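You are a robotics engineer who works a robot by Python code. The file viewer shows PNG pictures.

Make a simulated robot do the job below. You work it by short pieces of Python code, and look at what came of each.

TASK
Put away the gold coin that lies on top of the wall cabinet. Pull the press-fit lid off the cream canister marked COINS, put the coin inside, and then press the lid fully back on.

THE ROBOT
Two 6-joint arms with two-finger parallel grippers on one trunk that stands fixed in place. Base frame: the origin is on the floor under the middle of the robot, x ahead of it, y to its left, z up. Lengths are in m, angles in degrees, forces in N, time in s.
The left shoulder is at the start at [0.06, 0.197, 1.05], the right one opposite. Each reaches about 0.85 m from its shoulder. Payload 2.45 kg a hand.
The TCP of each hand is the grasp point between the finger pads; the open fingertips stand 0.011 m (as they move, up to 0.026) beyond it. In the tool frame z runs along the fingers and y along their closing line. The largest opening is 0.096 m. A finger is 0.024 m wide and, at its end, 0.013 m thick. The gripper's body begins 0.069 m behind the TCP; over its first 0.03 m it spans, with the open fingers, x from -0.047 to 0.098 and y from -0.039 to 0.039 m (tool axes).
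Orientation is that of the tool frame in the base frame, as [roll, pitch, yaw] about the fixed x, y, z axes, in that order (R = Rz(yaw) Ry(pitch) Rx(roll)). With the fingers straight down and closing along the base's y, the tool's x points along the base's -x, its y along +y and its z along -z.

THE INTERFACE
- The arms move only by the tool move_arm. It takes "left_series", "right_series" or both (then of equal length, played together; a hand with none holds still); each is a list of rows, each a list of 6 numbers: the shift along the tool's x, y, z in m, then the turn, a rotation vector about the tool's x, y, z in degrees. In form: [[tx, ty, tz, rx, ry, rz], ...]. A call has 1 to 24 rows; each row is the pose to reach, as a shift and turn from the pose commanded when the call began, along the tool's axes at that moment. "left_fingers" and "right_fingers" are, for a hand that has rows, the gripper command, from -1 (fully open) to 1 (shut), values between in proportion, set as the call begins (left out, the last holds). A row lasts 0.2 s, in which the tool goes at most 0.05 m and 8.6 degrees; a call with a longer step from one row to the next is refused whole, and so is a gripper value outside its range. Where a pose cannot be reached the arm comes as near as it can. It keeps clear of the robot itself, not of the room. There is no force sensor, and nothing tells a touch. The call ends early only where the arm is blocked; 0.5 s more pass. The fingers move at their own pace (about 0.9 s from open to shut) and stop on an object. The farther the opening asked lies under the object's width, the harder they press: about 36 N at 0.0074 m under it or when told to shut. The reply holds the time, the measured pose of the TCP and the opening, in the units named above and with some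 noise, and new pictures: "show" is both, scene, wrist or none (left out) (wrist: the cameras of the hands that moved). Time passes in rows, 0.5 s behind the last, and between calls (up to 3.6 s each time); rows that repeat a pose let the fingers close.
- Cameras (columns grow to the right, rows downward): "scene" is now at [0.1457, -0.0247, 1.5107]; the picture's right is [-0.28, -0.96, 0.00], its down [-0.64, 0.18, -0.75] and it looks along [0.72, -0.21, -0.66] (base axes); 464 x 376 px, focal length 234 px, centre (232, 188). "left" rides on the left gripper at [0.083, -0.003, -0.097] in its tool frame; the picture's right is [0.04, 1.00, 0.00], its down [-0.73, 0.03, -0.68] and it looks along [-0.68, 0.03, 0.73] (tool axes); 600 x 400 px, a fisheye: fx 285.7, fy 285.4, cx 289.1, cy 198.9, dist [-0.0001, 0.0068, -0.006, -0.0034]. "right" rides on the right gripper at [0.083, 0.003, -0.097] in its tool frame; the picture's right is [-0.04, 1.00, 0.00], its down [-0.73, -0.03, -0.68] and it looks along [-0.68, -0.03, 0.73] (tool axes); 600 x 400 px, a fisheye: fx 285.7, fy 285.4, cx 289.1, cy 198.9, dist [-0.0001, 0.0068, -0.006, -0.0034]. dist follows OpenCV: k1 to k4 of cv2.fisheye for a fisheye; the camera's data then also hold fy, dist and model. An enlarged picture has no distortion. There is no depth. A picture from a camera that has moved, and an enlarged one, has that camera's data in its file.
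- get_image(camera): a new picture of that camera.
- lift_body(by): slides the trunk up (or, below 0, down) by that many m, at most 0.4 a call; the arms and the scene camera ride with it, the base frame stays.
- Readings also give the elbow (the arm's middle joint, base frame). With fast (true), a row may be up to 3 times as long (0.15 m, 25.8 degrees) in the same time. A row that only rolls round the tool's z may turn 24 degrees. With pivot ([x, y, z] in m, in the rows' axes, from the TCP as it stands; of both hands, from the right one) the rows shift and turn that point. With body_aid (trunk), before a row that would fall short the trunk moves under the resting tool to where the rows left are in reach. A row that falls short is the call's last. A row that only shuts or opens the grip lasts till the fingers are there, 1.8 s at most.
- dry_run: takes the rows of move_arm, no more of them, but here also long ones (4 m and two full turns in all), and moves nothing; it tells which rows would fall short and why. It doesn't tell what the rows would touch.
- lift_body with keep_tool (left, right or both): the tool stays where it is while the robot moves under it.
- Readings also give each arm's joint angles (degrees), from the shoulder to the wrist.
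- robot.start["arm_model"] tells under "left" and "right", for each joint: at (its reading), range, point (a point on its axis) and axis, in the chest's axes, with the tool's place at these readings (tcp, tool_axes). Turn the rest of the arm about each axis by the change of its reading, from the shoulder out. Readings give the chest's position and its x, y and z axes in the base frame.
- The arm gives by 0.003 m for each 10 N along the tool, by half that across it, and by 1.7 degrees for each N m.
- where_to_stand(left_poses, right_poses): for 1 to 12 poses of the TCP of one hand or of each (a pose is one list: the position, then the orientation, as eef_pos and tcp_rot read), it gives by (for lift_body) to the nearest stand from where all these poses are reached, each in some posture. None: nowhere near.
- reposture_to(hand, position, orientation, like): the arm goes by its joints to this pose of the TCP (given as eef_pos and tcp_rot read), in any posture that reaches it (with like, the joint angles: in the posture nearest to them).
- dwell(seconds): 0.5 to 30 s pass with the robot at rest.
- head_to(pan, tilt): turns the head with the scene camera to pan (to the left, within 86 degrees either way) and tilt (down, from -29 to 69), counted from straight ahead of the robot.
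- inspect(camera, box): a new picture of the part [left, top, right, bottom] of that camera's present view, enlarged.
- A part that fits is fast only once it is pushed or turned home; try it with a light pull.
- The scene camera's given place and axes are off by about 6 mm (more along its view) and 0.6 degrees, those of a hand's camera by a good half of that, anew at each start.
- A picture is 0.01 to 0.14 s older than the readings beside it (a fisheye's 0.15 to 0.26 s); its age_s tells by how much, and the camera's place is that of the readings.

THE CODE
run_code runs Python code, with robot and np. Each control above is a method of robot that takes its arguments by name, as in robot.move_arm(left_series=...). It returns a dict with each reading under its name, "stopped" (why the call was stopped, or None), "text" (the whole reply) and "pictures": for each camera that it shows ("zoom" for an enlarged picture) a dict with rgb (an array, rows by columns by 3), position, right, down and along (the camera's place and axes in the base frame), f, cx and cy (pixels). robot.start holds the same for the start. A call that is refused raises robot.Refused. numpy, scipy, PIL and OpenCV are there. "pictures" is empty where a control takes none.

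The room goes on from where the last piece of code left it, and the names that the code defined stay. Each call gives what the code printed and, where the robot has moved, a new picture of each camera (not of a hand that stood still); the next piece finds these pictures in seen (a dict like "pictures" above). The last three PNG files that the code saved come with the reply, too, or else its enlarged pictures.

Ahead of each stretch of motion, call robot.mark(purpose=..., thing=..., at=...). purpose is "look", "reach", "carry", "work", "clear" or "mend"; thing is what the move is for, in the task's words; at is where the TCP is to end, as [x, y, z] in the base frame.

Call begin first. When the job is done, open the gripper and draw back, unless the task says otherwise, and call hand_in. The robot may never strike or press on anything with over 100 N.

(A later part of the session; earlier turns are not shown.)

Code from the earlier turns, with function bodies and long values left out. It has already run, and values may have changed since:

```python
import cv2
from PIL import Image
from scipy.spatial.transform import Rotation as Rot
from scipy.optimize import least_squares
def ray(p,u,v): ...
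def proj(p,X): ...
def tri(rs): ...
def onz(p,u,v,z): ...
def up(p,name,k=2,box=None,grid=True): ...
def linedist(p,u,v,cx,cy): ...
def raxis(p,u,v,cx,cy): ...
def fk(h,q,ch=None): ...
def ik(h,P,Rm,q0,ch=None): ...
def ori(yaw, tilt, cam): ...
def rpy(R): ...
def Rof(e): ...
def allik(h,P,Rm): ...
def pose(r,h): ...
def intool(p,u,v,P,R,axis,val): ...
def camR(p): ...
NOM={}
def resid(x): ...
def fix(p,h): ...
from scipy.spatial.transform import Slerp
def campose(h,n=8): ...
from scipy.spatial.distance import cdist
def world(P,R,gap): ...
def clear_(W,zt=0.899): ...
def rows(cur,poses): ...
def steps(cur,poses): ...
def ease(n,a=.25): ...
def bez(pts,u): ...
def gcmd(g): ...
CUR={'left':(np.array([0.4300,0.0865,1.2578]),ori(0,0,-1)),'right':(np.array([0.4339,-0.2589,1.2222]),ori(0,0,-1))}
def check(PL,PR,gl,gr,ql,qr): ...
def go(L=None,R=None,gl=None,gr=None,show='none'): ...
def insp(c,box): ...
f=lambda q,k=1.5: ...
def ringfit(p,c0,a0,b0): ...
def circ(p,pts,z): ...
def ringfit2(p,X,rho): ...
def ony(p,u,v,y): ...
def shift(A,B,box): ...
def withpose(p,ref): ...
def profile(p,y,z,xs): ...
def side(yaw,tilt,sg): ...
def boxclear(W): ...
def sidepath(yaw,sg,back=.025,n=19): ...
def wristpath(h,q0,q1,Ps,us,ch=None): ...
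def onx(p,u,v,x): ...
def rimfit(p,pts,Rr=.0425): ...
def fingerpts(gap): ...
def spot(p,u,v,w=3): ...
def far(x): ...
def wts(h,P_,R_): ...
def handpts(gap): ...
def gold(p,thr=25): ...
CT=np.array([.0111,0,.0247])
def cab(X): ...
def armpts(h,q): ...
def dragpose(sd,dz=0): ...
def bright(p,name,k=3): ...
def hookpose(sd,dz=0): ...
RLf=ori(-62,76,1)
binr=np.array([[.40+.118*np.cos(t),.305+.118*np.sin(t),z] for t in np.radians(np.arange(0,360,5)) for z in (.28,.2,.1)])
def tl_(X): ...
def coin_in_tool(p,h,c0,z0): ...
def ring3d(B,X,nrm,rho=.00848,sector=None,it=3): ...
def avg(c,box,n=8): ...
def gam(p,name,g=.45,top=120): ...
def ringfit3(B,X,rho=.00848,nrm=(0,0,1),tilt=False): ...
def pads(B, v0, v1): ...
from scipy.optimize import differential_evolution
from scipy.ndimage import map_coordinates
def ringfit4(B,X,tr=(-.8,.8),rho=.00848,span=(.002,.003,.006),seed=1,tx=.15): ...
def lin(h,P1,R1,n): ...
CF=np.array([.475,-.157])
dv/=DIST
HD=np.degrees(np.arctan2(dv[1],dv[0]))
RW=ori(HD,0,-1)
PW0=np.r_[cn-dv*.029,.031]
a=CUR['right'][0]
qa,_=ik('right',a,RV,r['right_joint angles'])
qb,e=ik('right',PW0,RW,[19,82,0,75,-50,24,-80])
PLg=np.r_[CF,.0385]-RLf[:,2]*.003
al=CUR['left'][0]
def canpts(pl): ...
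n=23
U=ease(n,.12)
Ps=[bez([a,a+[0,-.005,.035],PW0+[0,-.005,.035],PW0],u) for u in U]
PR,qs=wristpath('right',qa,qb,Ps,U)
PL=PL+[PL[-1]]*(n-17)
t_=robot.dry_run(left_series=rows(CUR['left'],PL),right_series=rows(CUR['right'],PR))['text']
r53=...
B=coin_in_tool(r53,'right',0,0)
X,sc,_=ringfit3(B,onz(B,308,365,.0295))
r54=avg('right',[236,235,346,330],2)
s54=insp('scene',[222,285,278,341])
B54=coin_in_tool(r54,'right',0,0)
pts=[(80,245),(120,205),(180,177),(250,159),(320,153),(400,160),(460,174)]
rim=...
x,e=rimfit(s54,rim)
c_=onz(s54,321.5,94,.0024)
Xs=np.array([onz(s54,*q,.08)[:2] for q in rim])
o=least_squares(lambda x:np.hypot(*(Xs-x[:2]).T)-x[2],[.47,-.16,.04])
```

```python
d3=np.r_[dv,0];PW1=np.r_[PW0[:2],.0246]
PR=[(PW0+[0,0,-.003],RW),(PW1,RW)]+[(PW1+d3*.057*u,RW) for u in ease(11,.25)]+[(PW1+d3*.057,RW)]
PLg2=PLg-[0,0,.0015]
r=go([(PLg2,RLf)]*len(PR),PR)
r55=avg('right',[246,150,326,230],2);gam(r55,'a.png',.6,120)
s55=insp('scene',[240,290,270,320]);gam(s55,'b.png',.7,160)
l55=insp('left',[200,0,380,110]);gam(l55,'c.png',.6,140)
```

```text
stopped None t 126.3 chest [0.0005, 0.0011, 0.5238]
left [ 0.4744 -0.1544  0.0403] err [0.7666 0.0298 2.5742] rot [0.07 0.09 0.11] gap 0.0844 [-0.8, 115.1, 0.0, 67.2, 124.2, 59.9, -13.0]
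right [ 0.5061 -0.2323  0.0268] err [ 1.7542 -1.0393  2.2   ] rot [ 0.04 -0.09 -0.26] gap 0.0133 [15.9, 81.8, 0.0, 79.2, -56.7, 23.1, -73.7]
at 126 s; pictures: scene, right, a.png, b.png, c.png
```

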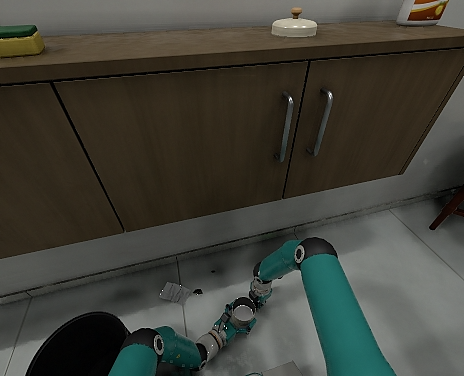

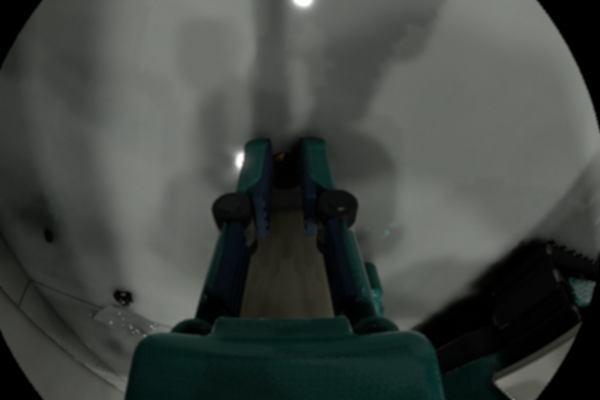

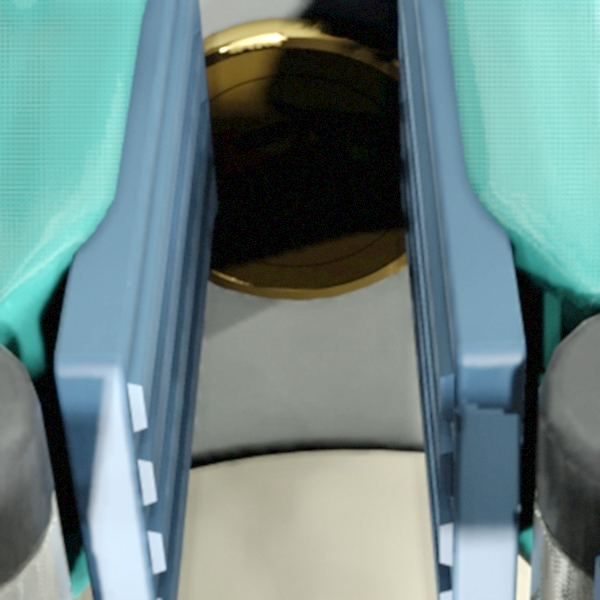

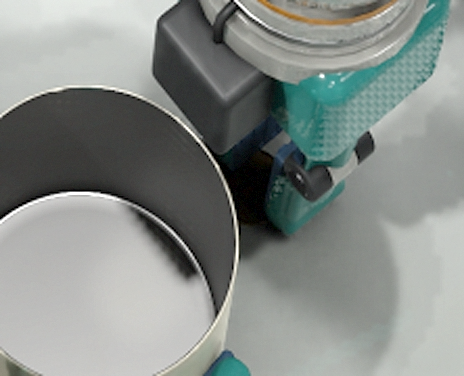

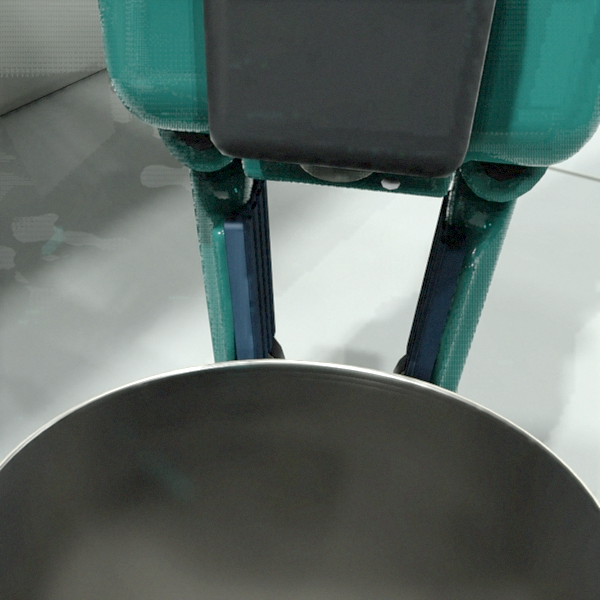

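```python
B=coin_in_tool(r55,'right',0,0);X,sc,_=ringfit3(B,onz(B,305,168,.0255));print('coin',X,sc,onz(B,305,168,.0255),'wall',onz(B,330,448,.0265))
cn=(CUR['right'][0]+RW@np.r_[X[:2],0])[:2];print(cn)
HD2=92;d2=np.array([np.cos(np.radians(HD2)),np.sin(np.radians(HD2)),0]);RP=ori(HD2,45,-1)
EB=np.r_[cn,0]-d2*.019
CF2=cn+d2[:2]*(.0545+.024);print(CF2)
qb,e=ik('right',EB-RP@CT,RP,r['right_joint angles']);print(qb,e)
RLf2=ori(-64,76,1);PLg3=np.r_[CF2+[.0005,0],.0372]-RLf2[:,2]*.003
ql,e=ik('left',PLg3,RLf2,r['left_joint angles']);print(ql,e,cdist(armpts('left',ql),binr).min()-.06)
n=14;a=CUR['right'][0];E0=a+RW@CT;PR=[]
for u in np.r_[0,ease(n-1,.25)]:
    R_=ori(HD+(HD2-HD)*u,45*u,-1);PR.append((bez([E0+[0,0,.005],E0+[0,0,.012],EB+[0,0,.01],EB+[0,0,.004]],u)-R_@CT,R_))
al=CUR['left'][0];sl=Slerp([0,1],Rot.from_matrix([RLf,RLf2]))
PL=[(al+[0,0,.004],RLf)]+[(bez([al+[0,0,.005],al+[0,0,.009],PLg3+[0,0,.009],PLg3],u),sl(u).as_matrix()) for u in ease(n-1,.4)]
q=r['right_joint angles']
for pl,pr in zip(PL,PR):
    q,e=ik('right',*pr,q);WR=world(*pr,.013);WL=np.r_[world(*pl,.085),canpts(pl)]
    print(q[[0,1,3,4,5,6]].round(0),round(e,3),'floor',WR[:,2].min().round(4),'hands',cdist(WL,WR).min().round(3),'cab',(cab(armpts('right',q))-.065).round(3))
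print(robot.dry_run(left_series=rows(CUR['left'],PL),right_series=rows(CUR['right'],PR+[]))['text'])
```

```text
coin [-0.0065 -0.0021  0.0252] -0.063 [-0.0084 -0.0003  0.0255] wall [-0.0369  0.0004  0.0265]
[ 0.5039 -0.2244]
[ 0.5011 -0.146 ]
[  35.229    95.2066    0.       41.7036 -157.8937  -61.17     39.2202] 1.64864787897057e-10
[  1.644  115.7219   0.      59.3585 115.5236  56.0001  -4.9266] 3.0247503643747015e-13 0.01061580241086843
[ 16.  82.  79. -57.  23. -74.] 0.0 floor 0.0037 hands 0.024 cab 0.092
[ 16.  82.  79. -55.  23. -76.] 0.0 floor 0.004 hands 0.025 cab 0.092
[ 17.  82.  78. -48.  23. -83.] 0.0 floor 0.0049 hands 0.026 cab 0.092
[ 18.  81.  76. -36.  24. -93.] 0.0 floor 0.0061 hands 0.026 cab 0.093
[  20.   81.   74.  -23.   26. -106.] 0.0 floor 0.0072 hands 0.027 cab 0.096
[  22.   82.   71.  -12.   30. -115.] 0.0 floor 0.0078 hands 0.028 cab 0.1
[  24.   83.   68.   -4.   33. -123.] 0.0 floor 0.008 hands 0.029 cab 0.106
[  26.   84.   64.    3.   38. -129.] 0.0 floor 0.0077 hands 0.03 cab 0.114
[  28.   85.   61.    9.   42. -133.] 0.0 floor 0.0071 hands 0.032 cab 0.124
[  30.   87.   56.   13.   47. -137.] 0.0 floor 0.0061 hands 0.034 cab 0.136
[  32.   90.   52.   18.   53. -139.] 0.0 floor 0.0048 hands 0.036 cab 0.151
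[  34.   92.   47.   20.   57. -140.] 0.0 floor 0.0036 hands 0.037 cab 0.164
[  35.   94.   44.   22.   60. -141.] 0.0 floor 0.0028 hands 0.038 cab 0.172
[  35.   94.   43.   22.   61. -141.] 0.0 floor 0.0025 hands 0.038 cab 0.175
every row is in reach
at 126 s; pictures: scene
```

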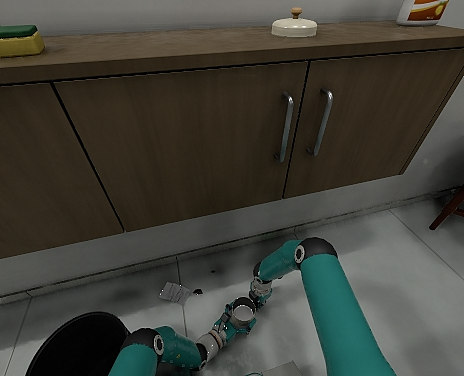

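```python
cn=(CUR['right'][0]+RW@[-.0084,-.0005,0])[:2];EB=np.r_[cn,0]-d2*.019
CF2=cn+d2[:2]*(.0545+.019);print(cn,CF2)
RLf2=ori(-59,76,1);PLg3=np.r_[CF2+[.0005,0],.0372]-RLf2[:,2]*.003
ql,e=ik('left',PLg3,RLf2,r['left_joint angles']);print(ql,e,cdist(armpts('left',ql),binr).min()-.06)
PR=[]
for u in np.r_[0,ease(n-1,.25)]:
    R_=ori(HD+(HD2-HD)*u,45*u,-1);PR.append((bez([E0+[0,0,.005],E0+[0,0,.014],EB+[0,0,.012],EB+[0,0,.004]],u)-R_@CT,R_))
sl=Slerp([0,1],Rot.from_matrix([RLf,RLf2]))
PL=[(al+[0,0,.004],RLf)]+[(bez([al+[0,0,.005],al+[0,0,.009],PLg3+[0,0,.009],PLg3],u),sl(u).as_matrix()) for u in ease(n-1,.4)]
t_=robot.dry_run(left_series=rows(CUR['left'],PL),right_series=rows(CUR['right'],PR))['text'];print(t_)
if 'every row' in t_ and e<1e-3:
    r=go(PL,PR)
    r56=avg('right',[241,105,331,195],2);gam(r56,'a.png',.6,120)
    s56=insp('scene',[232,280,282,330]);gam(s56,'b.png',.7,160)
```

```text
[ 0.5017 -0.2233] [ 0.4992 -0.1498]
[ -0.3844 115.9559   0.      62.7908 125.3477  58.4273 -10.6472] 2.7006398927958745e-12 0.021558274705441693
every row is in reach
stopped None t 129.4 chest [0.0006, 0.0011, 0.5238]
left [ 0.4981 -0.1487  0.0395] err [-0.0593 -1.3855  1.5742] rot [-0.01  0.02 -0.1 ] gap 0.0844 [-0.4, 115.2, 0.0, 63.7, 125.2, 58.6, -10.8]
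right [ 0.5029 -0.252   0.0318] err [ 0.1776 -0.1359  2.4856] rot [-0.19 -0.22  0.09] gap 0.0133 [35.0, 92.5, 0.0, 46.6, 22.7, 58.9, -141.9]
at 129 s; pictures: scene, right, left, a.png, b.png
```

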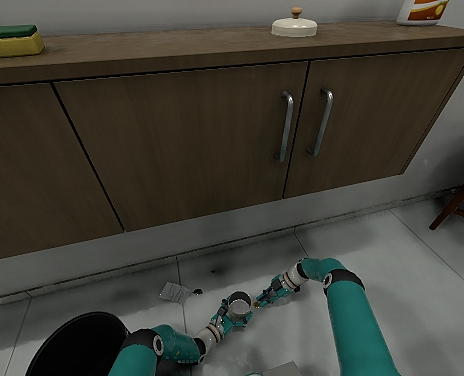

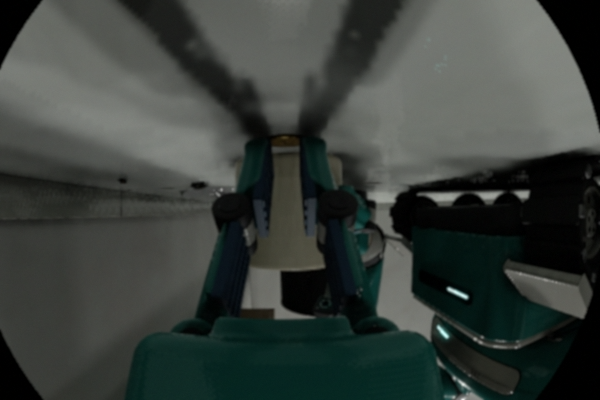

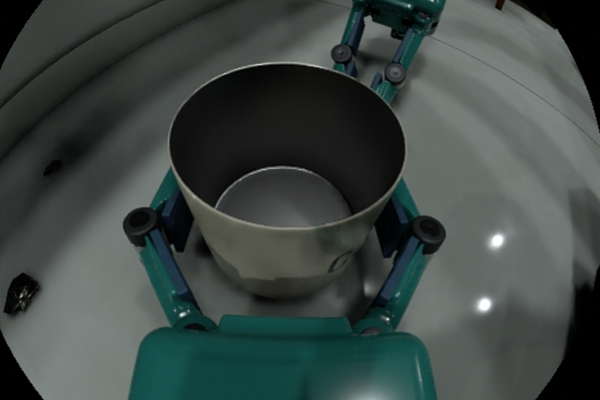

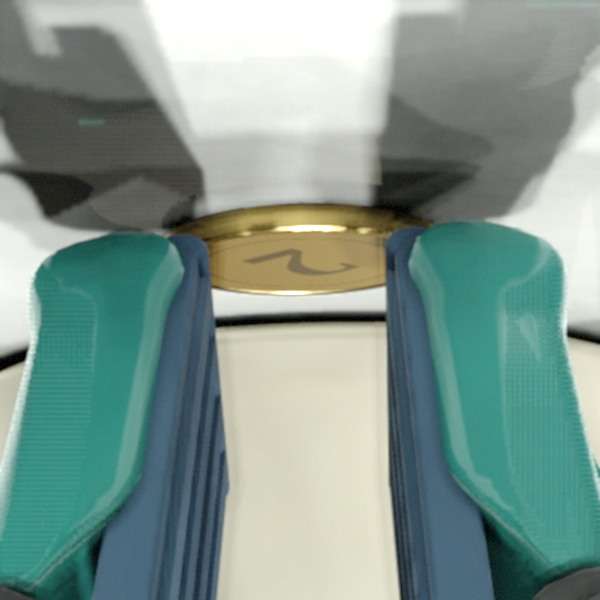

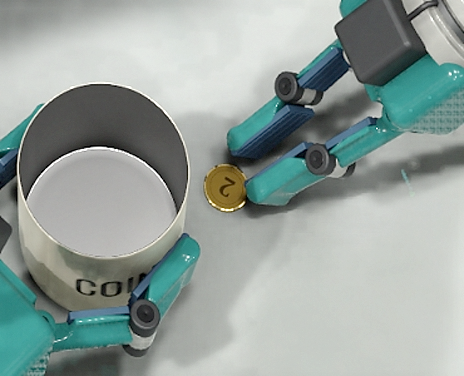

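```python
A=fix(r56,'right');Rt=camR(r56)@NOM['right'][1].T;Pc=r56['position']-Rt@NOM['right'][0];Ee=Pc+Rt@CT;print('edge',Ee,'cmd',CUR['right'][0]+RP@CT)
for z0 in (0,.001):
    print(z0,'coin c',onz(A,301,262,z0+.0024),'near',onz(A,301,230,z0+.0024),'far',onz(A,301,295,z0+.0024),'base near',onz(A,301,204,z0),'wall',onz(A,301,324,z0+.001))
rim=[(18,160),(30,120),(60,93),(98,83),(140,95),(172,125),(189,170),(178,220),(150,248),(112,257),(70,246),(35,212)]
Xs=np.array([onz(s56,*q,.081)[:2] for q in rim]);o=least_squares(lambda x:np.hypot(*(Xs-x[:2]).T)-x[2],[.49,-.16,.04]);c_=onz(s56,226.5,187,.0034);print(o.x,c_,np.linalg.norm(o.x[:2]-c_[:2])-.0425-.0119,np.degrees(np.arctan2(*(o.x[:2]-c_[:2])[::-1])))
```

```text
edge [ 0.503  -0.2419  0.0056] cmd [ 0.5024 -0.2423  0.004 ]
0 coin c [ 0.5026 -0.2254  0.0024] near [ 0.5026 -0.2353  0.0024] far [ 0.5027 -0.2135  0.0024] base near [ 0.5025 -0.2341  0.    ] wall [ 0.5027 -0.1951  0.001 ]
0.001 coin c [ 0.5026 -0.2293  0.0034] near [ 0.5026 -0.239   0.0034] far [ 0.5027 -0.2178  0.0034] base near [ 0.5025 -0.2376  0.001 ] wall [ 0.5027 -0.1996  0.002 ]
[ 0.4971 -0.1582  0.0423] [ 0.4988 -0.2299  0.0034] 0.01737318185341255 91.38772986591435
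at 129 s; pictures: none, as the robot has not moved
```

```python
EF=EB+[0,0,-.0022]
def pe(sd,dz=0): return (EF+d2*sd+[0,0,dz]-RP@CT,RP)
r=go(R=[pe(0,.002),pe(0)]+[pe(.0235*u) for u in ease(8,.3)]+[pe(.0235)])
def look(tag=''):
    w=insp('right',[256,125,316,185]);sc=insp('scene',[246,296,268,318])
    a_=(np.clip(w['rgb'].astype(float)/130,0,1)**.6*255).astype(np.uint8);b_=(np.clip(sc['rgb'].astype(float)/160,0,1)**.7*255).astype(np.uint8)
    b_=cv2.resize(b_,None,fx=600/376,fy=600/376,interpolation=cv2.INTER_CUBIC)
    Image.fromarray(np.concatenate([a_,b_[:600]],1)).save('look%s.png'%tag);return w,sc
w1,sc1=look()
```

```text
stopped None t 131.7 chest [0.0004, 0.0012, 0.5238]
left [ 0.498  -0.1488  0.0395] err [-0.1593 -1.4855  1.5742] rot [-0.1  -0.03 -0.3 ] gap 0.0844 [-0.4, 115.3, 0.0, 63.6, 125.2, 58.6, -10.8]
right [ 0.5031 -0.231   0.027 ] err [ 1.1978 -2.6216  3.8856] rot [-0.2  -0.08 -0.17] gap 0.0133 [33.3, 92.7, 0.0, 49.1, 23.9, 55.9, -141.6]
at 132 s; pictures: scene, right, look.png
```

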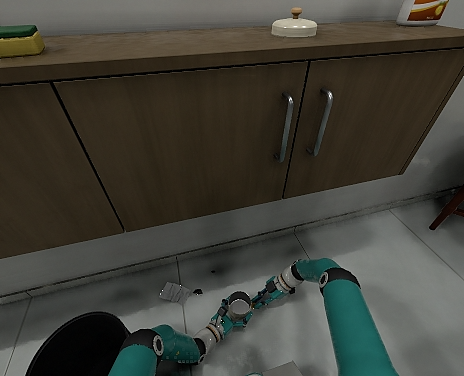

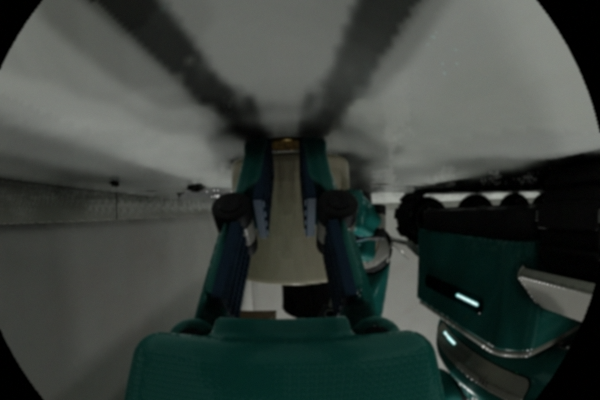

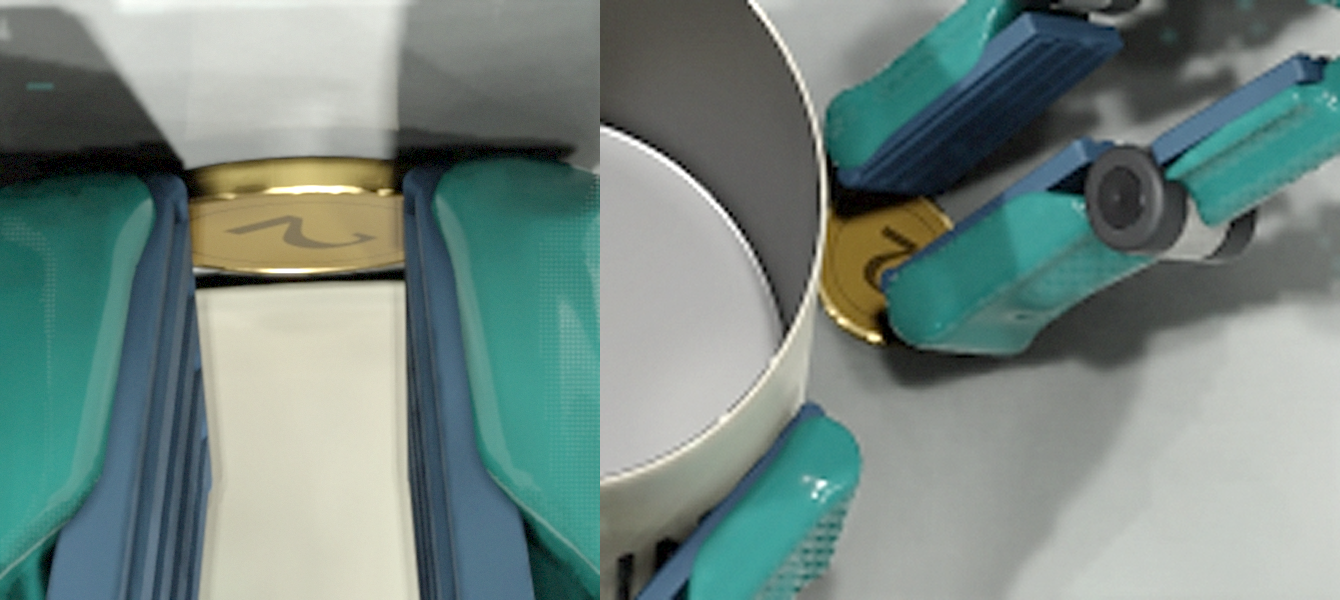

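```python
r=go(R=[pe(.0235),pe(.0235),pe(.0245),pe(.026),pe(.027),pe(.027)],gr=gcmd(.005))
w2,sc2=look()
```

```text
stopped None t 133.6 chest [0.0005, 0.0012, 0.5238]
left [ 0.498  -0.1488  0.0395] err [-0.1593 -1.4855  1.5742] rot [-0.1  -0.03 -0.3 ] gap 0.0844 [-0.4, 115.3, 0.0, 63.6, 125.2, 58.6, -10.8]
right [ 0.5031 -0.2279  0.0254] err [ 1.3199 -3.0195  2.2856] rot [ 0.   -0.07 -0.07] gap 0.0054 [33.1, 92.7, 0.0, 49.8, 24.4, 55.4, -142.0]
at 134 s; pictures: scene, right, look.png
```

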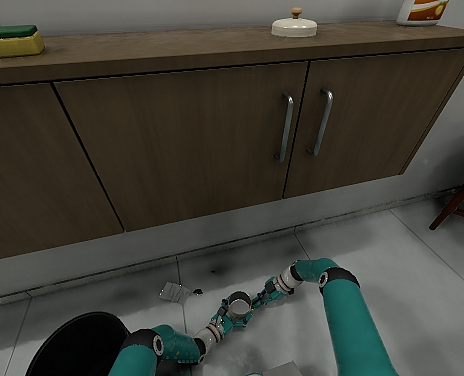

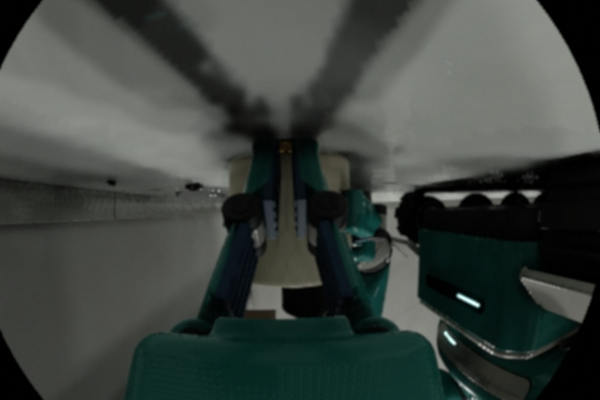

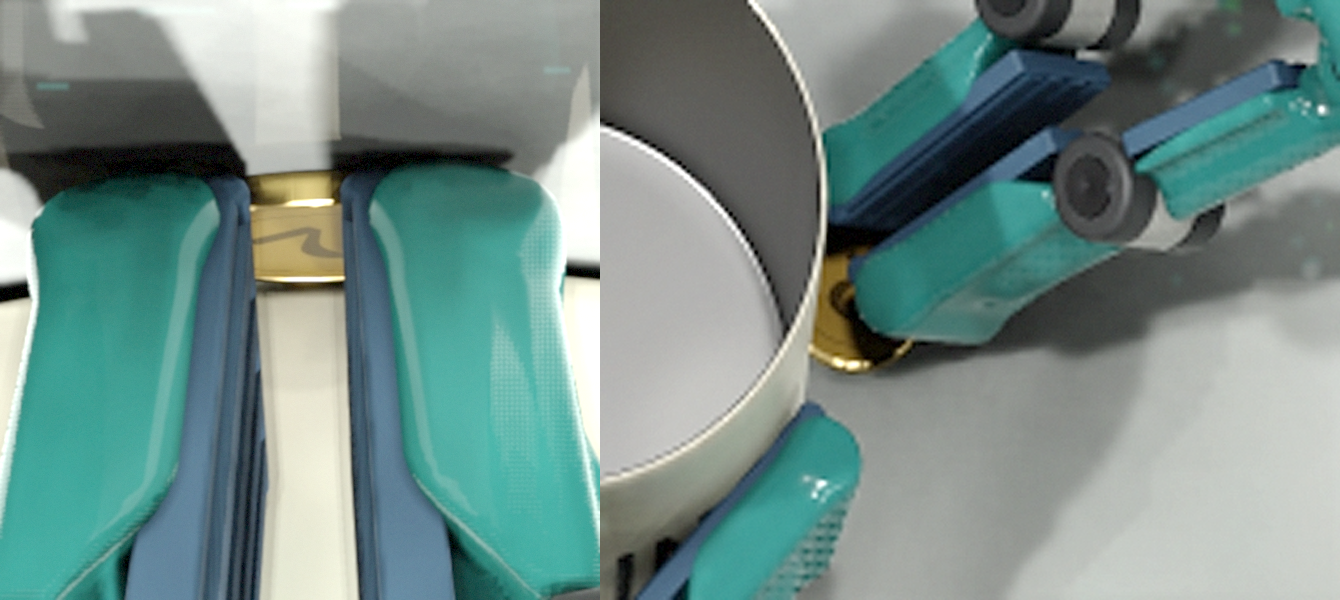

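```python
sc=avg('scene',[249,301,261,313],3);gam(sc,'a.png',.7,160)
k=600/376
arc=[((812-600)/k,352/k),((835-600)/k,368/k),((860-600)/k,373/k),((890-600)/k,365/k),((912-600)/k,346/k),((850-600)/k,246/k)]
s_=withpose(sc2,s56)
Xs=np.array([onz(s_,*q,.0015 if i<5 else .0034)[:2] for i,q in enumerate(arc)]);o2=least_squares(lambda x:np.hypot(*(Xs-x[:2]).T)-.0119,[.498,-.215]);print(o2.x,o2.fun,np.linalg.norm(o2.x-o.x[:2]))
arc1=[((822-600)/k,290/k),((840-600)/k,325/k),((875-600)/k,345/k),((915-600)/k,195/k),((950-600)/k,228/k)]
Xs=np.array([onz(withpose(sc1,s56),*q,.0015 if i<3 else .0034)[:2] for i,q in enumerate(arc1)]);o1=least_squares(lambda x:np.hypot(*(Xs-x[:2]).T)-.0119,[.498,-.215]);print(o1.x,o1.fun,np.linalg.norm(o1.x-o.x[:2]))
print(w2['f'],w2['cx'],w2['cy'])
```

```text
[ 0.4958 -0.2132] [-0.0009 -0.0008 -0.0009 -0.0012 -0.0014 -0.0044] 0.055088133304919205
[ 0.4985 -0.2197] [-0.0004 -0.0001 -0.0003 -0.0001 -0.0006] 0.06154033022041204
2238.3 324.9 652.1
at 134 s; pictures: a.png
```

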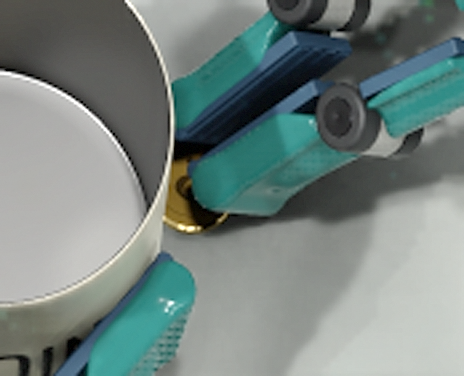

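```python
r=go(R=[pe(.0282,-.0003),pe(.0297,-.0005),pe(.0297,-.0005)])
w3,sc3=look('1')
r=go(L=[(PLg3+[0,0,h],RLf2) for h in (.001,.0022,.0034,.0046,.0055,.0055)])
w4,sc4=look('2')
```

```text
stopped None t 134.3 chest [0.0004, 0.0012, 0.5238]
left [ 0.4981 -0.1488  0.0396] err [-0.0593 -1.4855  1.6742] rot [-0.1  -0.03 -0.3 ] gap 0.0844 [-0.4, 115.3, 0.0, 63.6, 125.2, 58.6, -10.8]
right [ 0.5015 -0.2259  0.0268] err [-0.1859 -3.7178  4.1856] rot [ 0. -0. -0.] gap 0.0054 [33.0, 92.6, 0.0, 50.1, 24.5, 55.2, -142.0]
stopped None t 135.7 chest [0.0004, 0.0012, 0.5238]
left [ 0.4978 -0.1478  0.0459] err [-0.3593 -0.4855  2.4742] rot [-0.1  -0.03 -0.3 ] gap 0.0844 [-0.7, 114.3, 0.0, 65.4, 125.8, 59.0, -11.5]
right [ 0.5016 -0.2259  0.0267] err [-0.0859 -3.7178  4.0856] rot [-0.1 -0.  -0.1] gap 0.0054 [33.0, 92.6, 0.0, 50.1, 24.5, 55.2, -141.9]
at 136 s; pictures: scene, left, look1.png, look2.png
```

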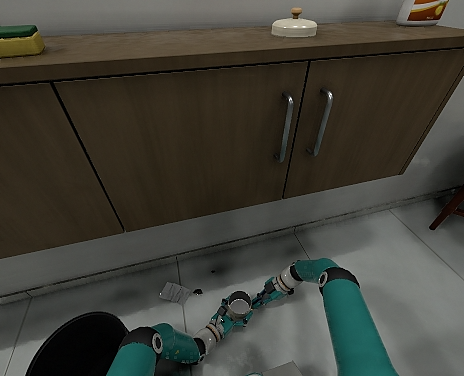

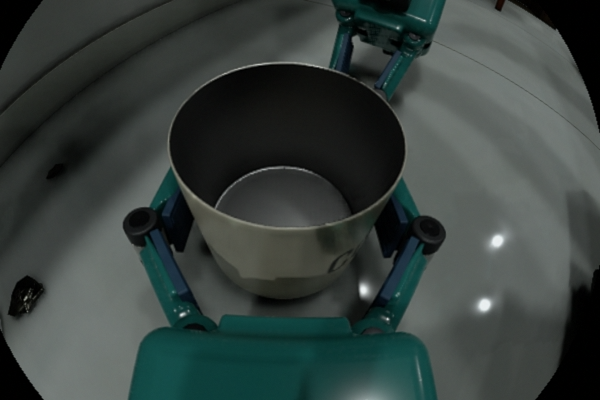

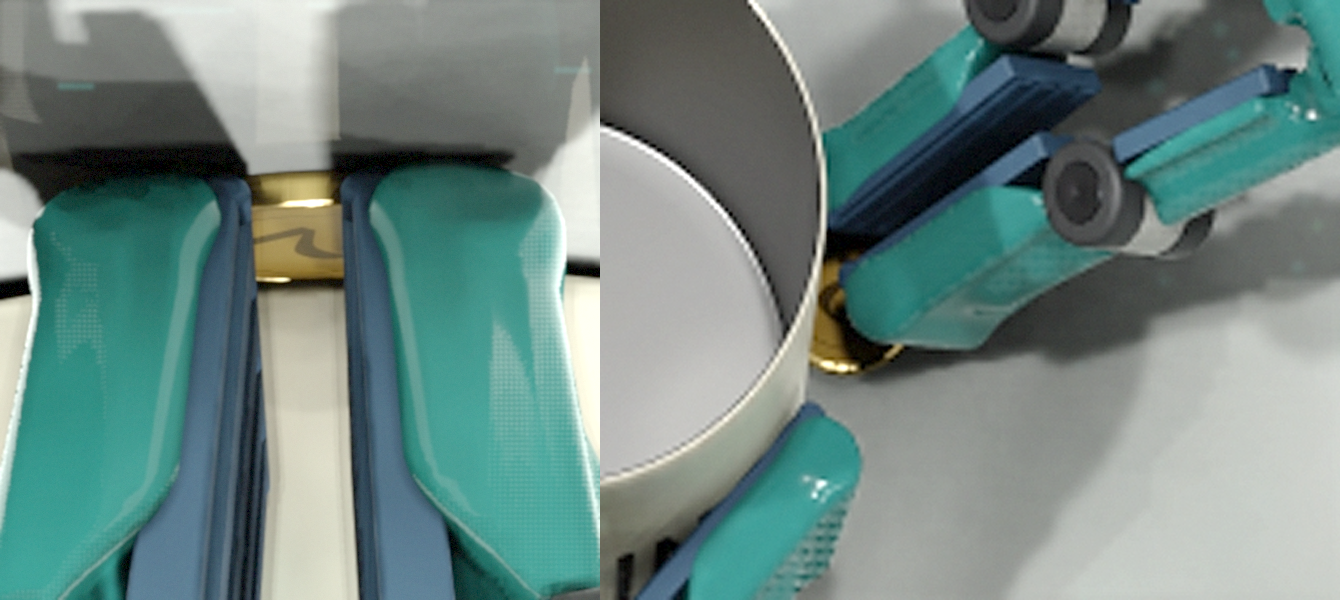

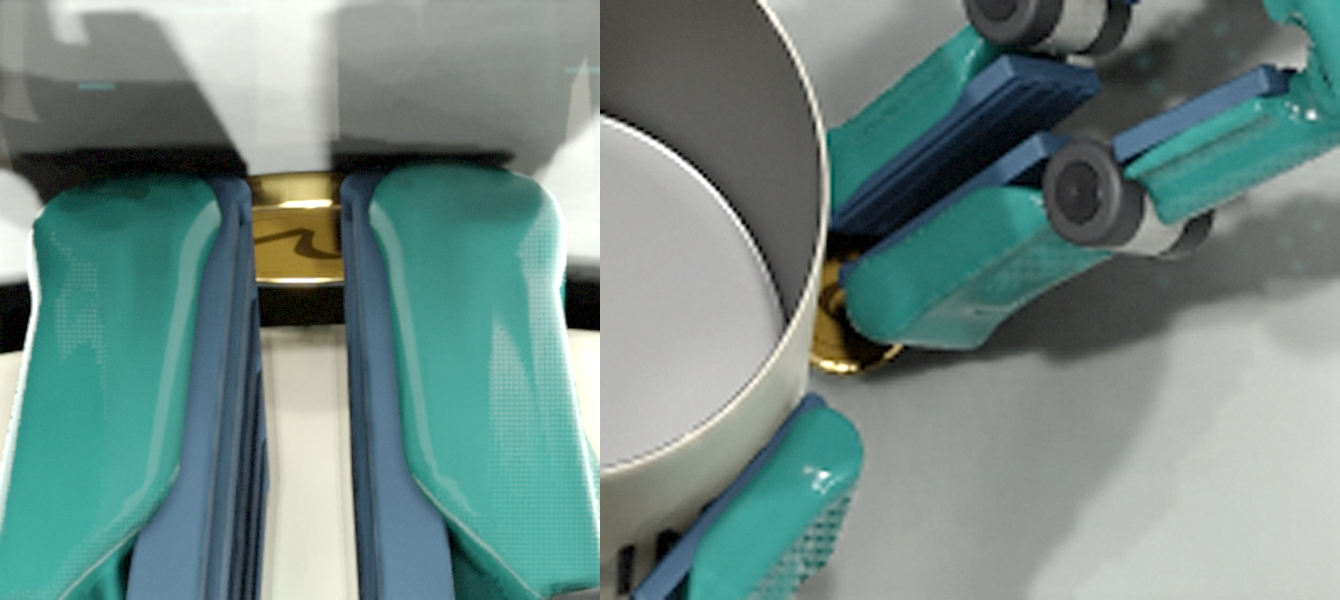

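```python
sc=avg('scene',[225,285,275,335],4);scz=avg('scene',[247,299,263,315],4)
scz=withpose(scz,sc)
def circle(c,rad,z,n=200): t=np.linspace(0,2*np.pi,n);return np.stack([c[0]+rad*np.cos(t),c[1]+rad*np.sin(t),z+0*t],1)
# rim of the canister: bright thin line
g=cv2.GaussianBlur(sc['rgb'].astype(np.float32).mean(2),(0,0),.7)
def rimcost(x):
    v=[map_coordinates(g,proj(sc,circle(x,x[2]+d,.085))[:,::-1].T,order=1) for d in (-.0012,0)]
    return -(v[1]-v[0]).mean()
oo=differential_evolution(rimcost,[(.493,.501),(-.162,-.153),(.0405,.0435)],seed=0,tol=1e-6);print(oo.x)
im=(np.clip(scz['rgb']/160,0,1)**.7*255).astype(np.uint8);im=cv2.resize(im,None,fx=2.5,fy=2.5,interpolation=cv2.INTER_CUBIC)
for yy,col in ((-.2105,(255,0,0)),(-.2135,(0,255,0))):
    for z in (.001,):
        uv=(proj(scz,circle([.4975,yy],.0119,z,60))+.5)*2.5-.5
        for u,v in uv: cv2.circle(im,(int(round(u)),int(round(v))),2,col,-1)
uv=(proj(scz,circle(oo.x,.0424,.001,300))+.5)*2.5-.5
for u,v in uv: cv2.circle(im,(int(round(u)),int(round(v))),2,(0,128,255),-1)
Image.fromarray(im).save('a.png');print(scz['f'])
wz=avg('right',[216,125,366,205],3);gam(wz,'b.png',.7,150)
```

```text
[ 0.4971 -0.1579  0.0427]
3744.1
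at 136 s; pictures: a.png, b.png
```

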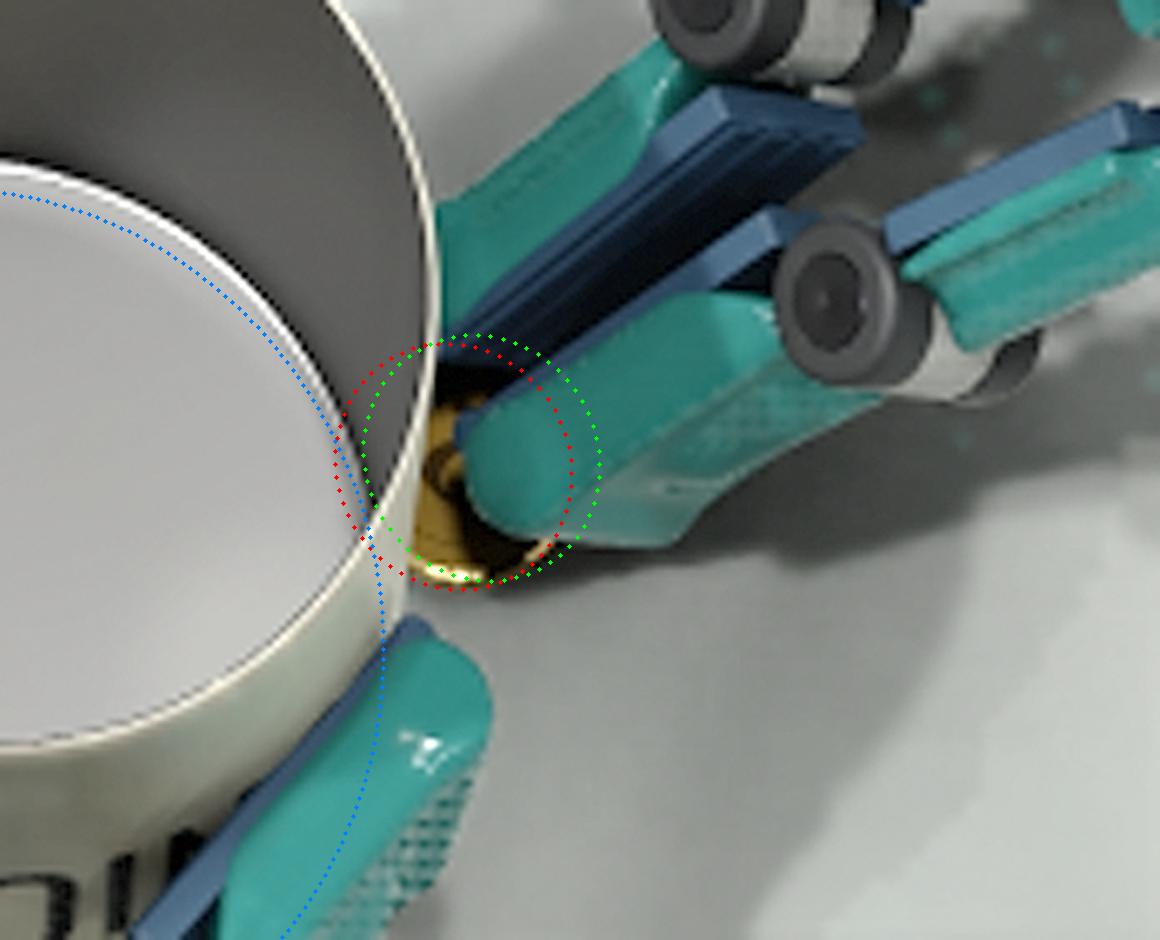

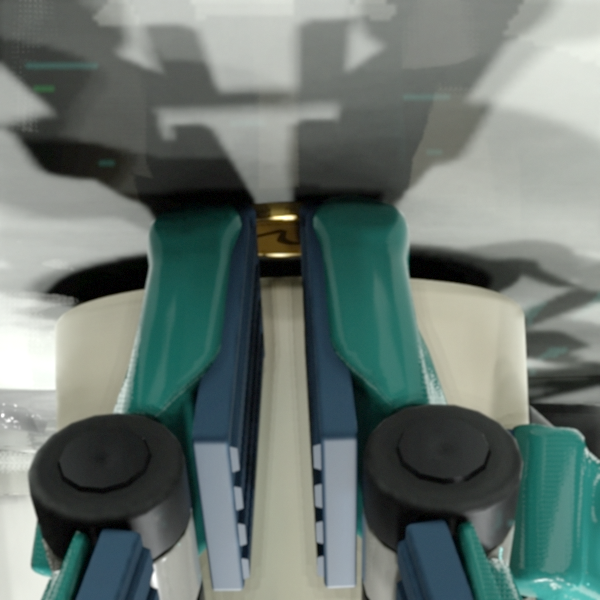

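```python
def pl(h,s_): return (PLg3+[0,0,h]-d2*s_,RLf2)
r=go(L=[pl(.005,-.0015),pl(.002,-.0015),pl(.0006,-.001),pl(.0006,.0005),pl(.0006,.002),pl(.0006,.0035),pl(.0006,.0035),pl(.0006,.0035)])
w5,sc5=look('1')
wz2=avg('right',[216,125,366,205],2);gam(wz2,'b.png',.7,150)
```

```text
stopped None t 137.6 chest [0.0003, 0.0012, 0.5238]
left [ 0.4995 -0.149   0.04  ] err [1.2185 1.8124 1.4742] rot [-0.01 -0.18  0.08] gap 0.0844 [-0.8, 115.3, 0.0, 63.7, 125.8, 58.7, -11.0]
right [ 0.5016 -0.2256  0.0264] err [-0.0859 -3.4178  3.7856] rot [-0.2   0.13  0.04] gap 0.0003 [32.9, 92.6, 0.0, 50.2, 24.3, 55.0, -141.7]
at 138 s; pictures: scene, right, left, look1.png, b.png
```

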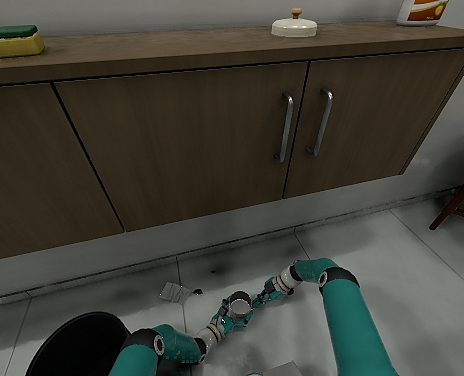

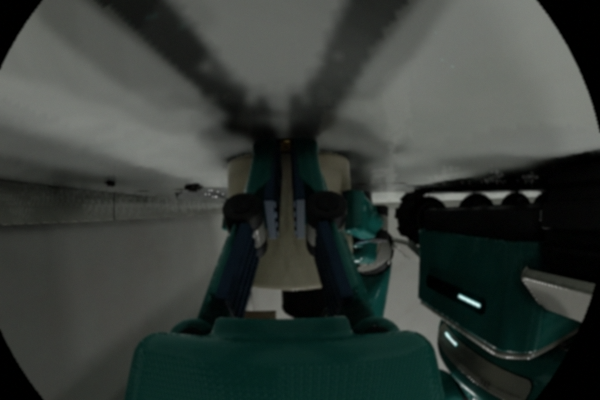

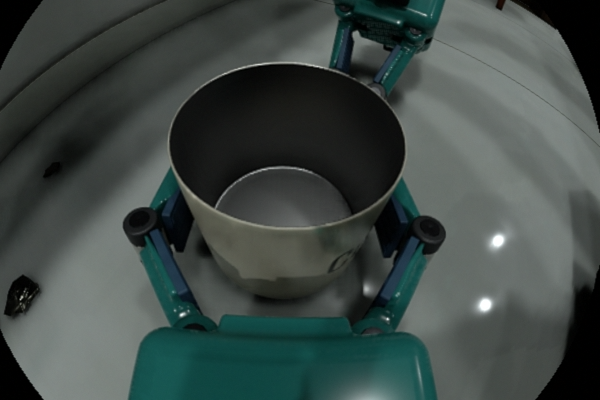

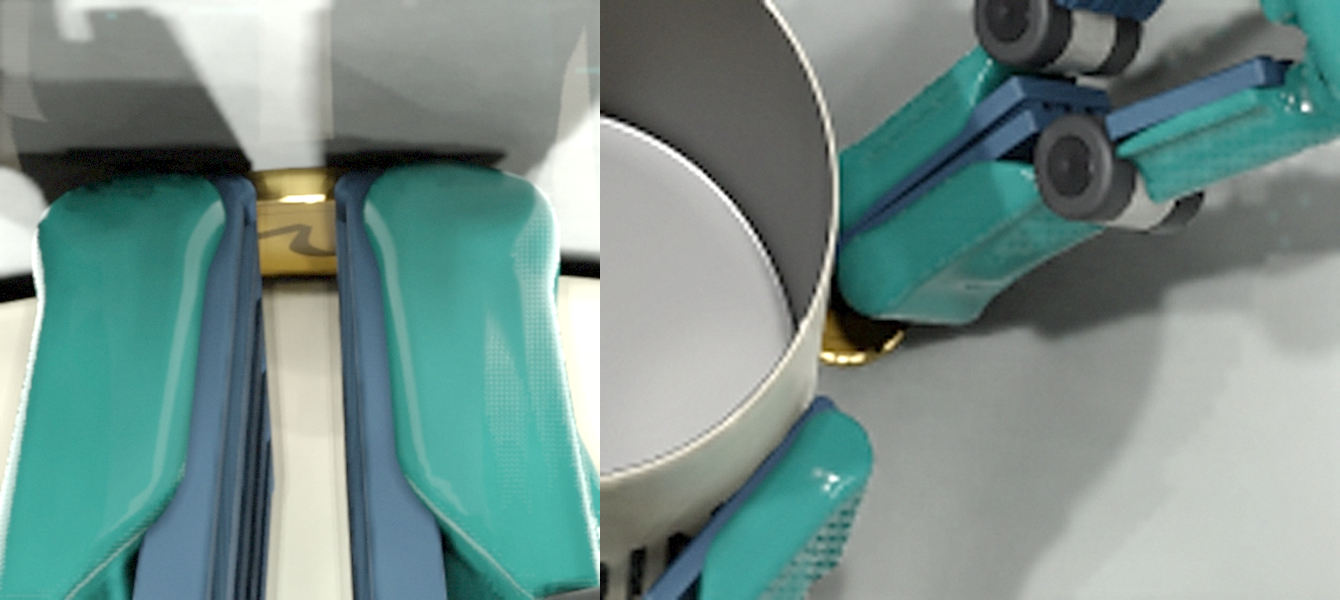

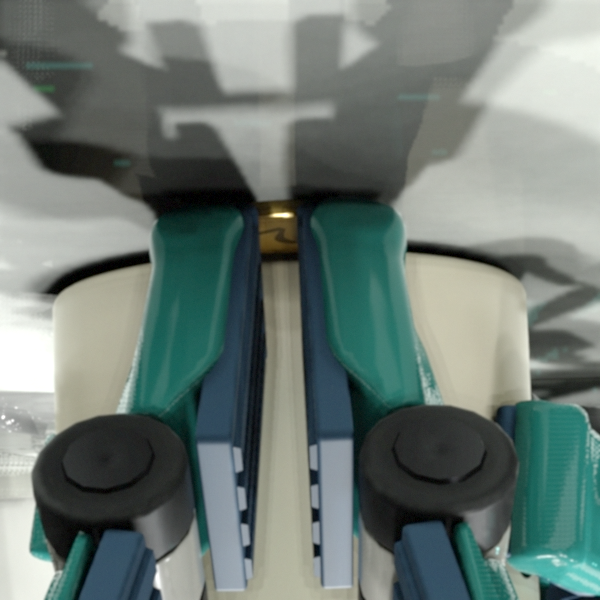

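```python
r=go(L=[pl(.0006+h,.0035+.2*h) for h in (.001,.002,.003,.004,.005,.005,.005)])
w6,sc6=look('1')
wz2=avg('right',[216,125,366,205],2);gam(wz2,'b.png',.7,150)
```

```text
stopped None t 139.2 chest [0.0005, 0.0012, 0.5238]
left [ 0.4979 -0.1523  0.0451] err [-0.4164 -0.4882  1.5742] rot [-0.07 -0.07 -0.1 ] gap 0.0844 [-1.6, 114.5, 0.0, 65.0, 126.6, 58.9, -11.3]
right [ 0.503  -0.2229  0.027 ] err [ 1.3141 -0.7178  4.3856] rot [-0.2   0.06 -0.23] gap 0.0037 [32.8, 92.5, 0.0, 50.4, 24.4, 54.8, -141.7]
at 139 s; pictures: scene, right, left, look1.png, b.png
```

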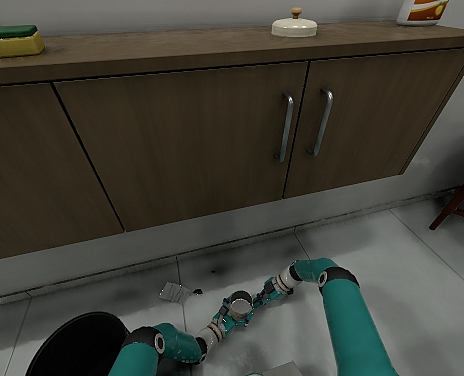

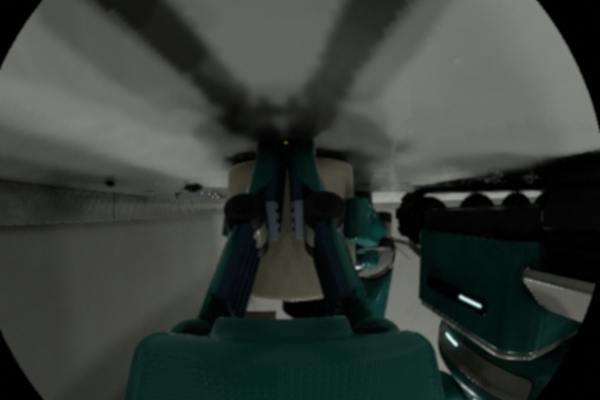

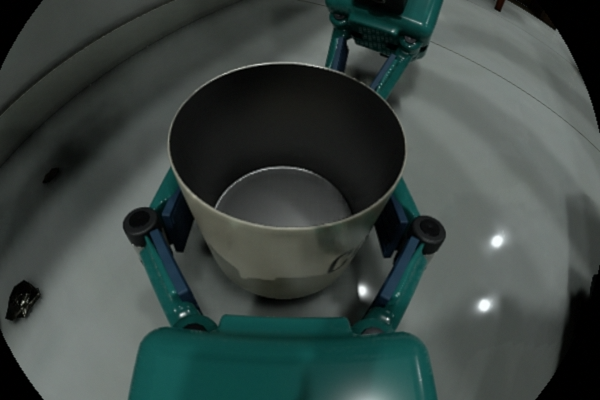

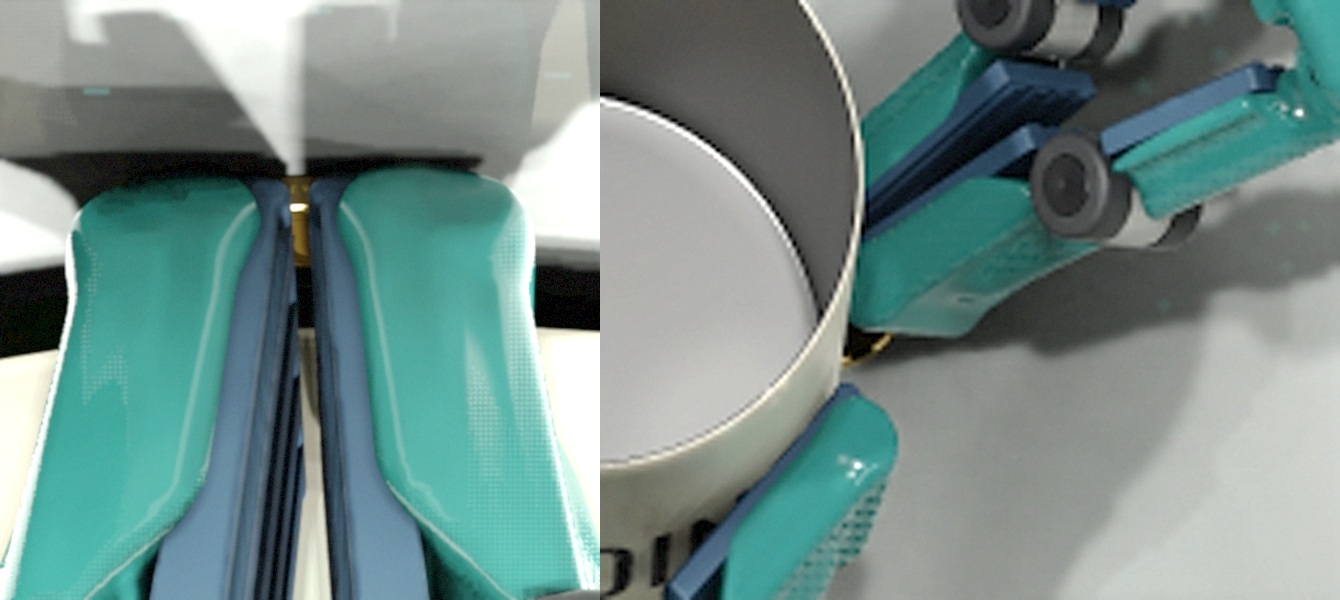

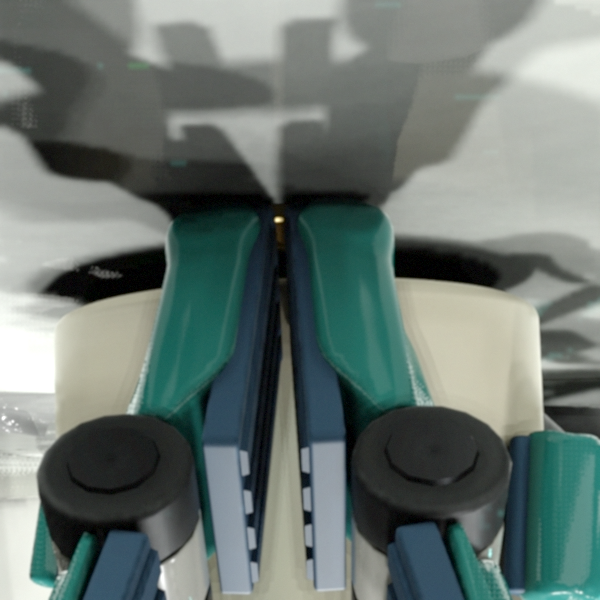

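```python
lat=np.array([d2[1],-d2[0],0])
def pe2(sd,la,z): return (EB+d2*sd+lat*la+[0,0,z]-RP@CT,RP)
PLb=[pl(.006,.002),pl(.006,-.003),pl(.005,-.008),pl(.0035,-.011),pl(.003,-.012),pl(.003,-.012)]
PRb=[pe2(.029,0,-.001),pe2(.028,0,.002),pe2(.028,.002,.0045),pe2(.029,.004,.0045),pe2(.030,.005,.0045),pe2(.030,.005,.0045)]
r=go(PLb,PRb)
r=go(R=[CUR['right']]*2,gr=1)
w7,sc7=look('1')
```

```text
stopped None t 140.7 chest [0.0006, 0.0011, 0.5238]
left [ 0.498  -0.1349  0.0423] err [0.2595 0.4218 1.3742] rot [-0.1  -0.03 -0.2 ] gap 0.0844 [1.3, 113.9, 0.0, 66.0, 123.9, 59.2, -11.7]
right [ 0.5081 -0.2212  0.0309] err [1.4277 0.5078 1.0856] rot [-0.2   0.06  0.07] gap 0.0041 [32.1, 92.0, 0.0, 50.7, 24.7, 54.9, -141.2]
stopped None t 141.5 chest [0.0006, 0.0011, 0.5238]
left [ 0.4981 -0.1349  0.0424] err [0.3595 0.4218 1.4742] rot [-0.1  -0.03 -0.2 ] gap 0.0844 [1.3, 113.9, 0.0, 66.0, 123.9, 59.2, -11.7]
right [ 0.5081 -0.2212  0.0311] err [1.4277 0.5078 1.2856] rot [-0.2   0.13 -0.06] gap 0.0 [32.1, 92.0, 0.0, 50.6, 24.6, 55.0, -141.1]
at 142 s; pictures: scene, right, left, look1.png
```

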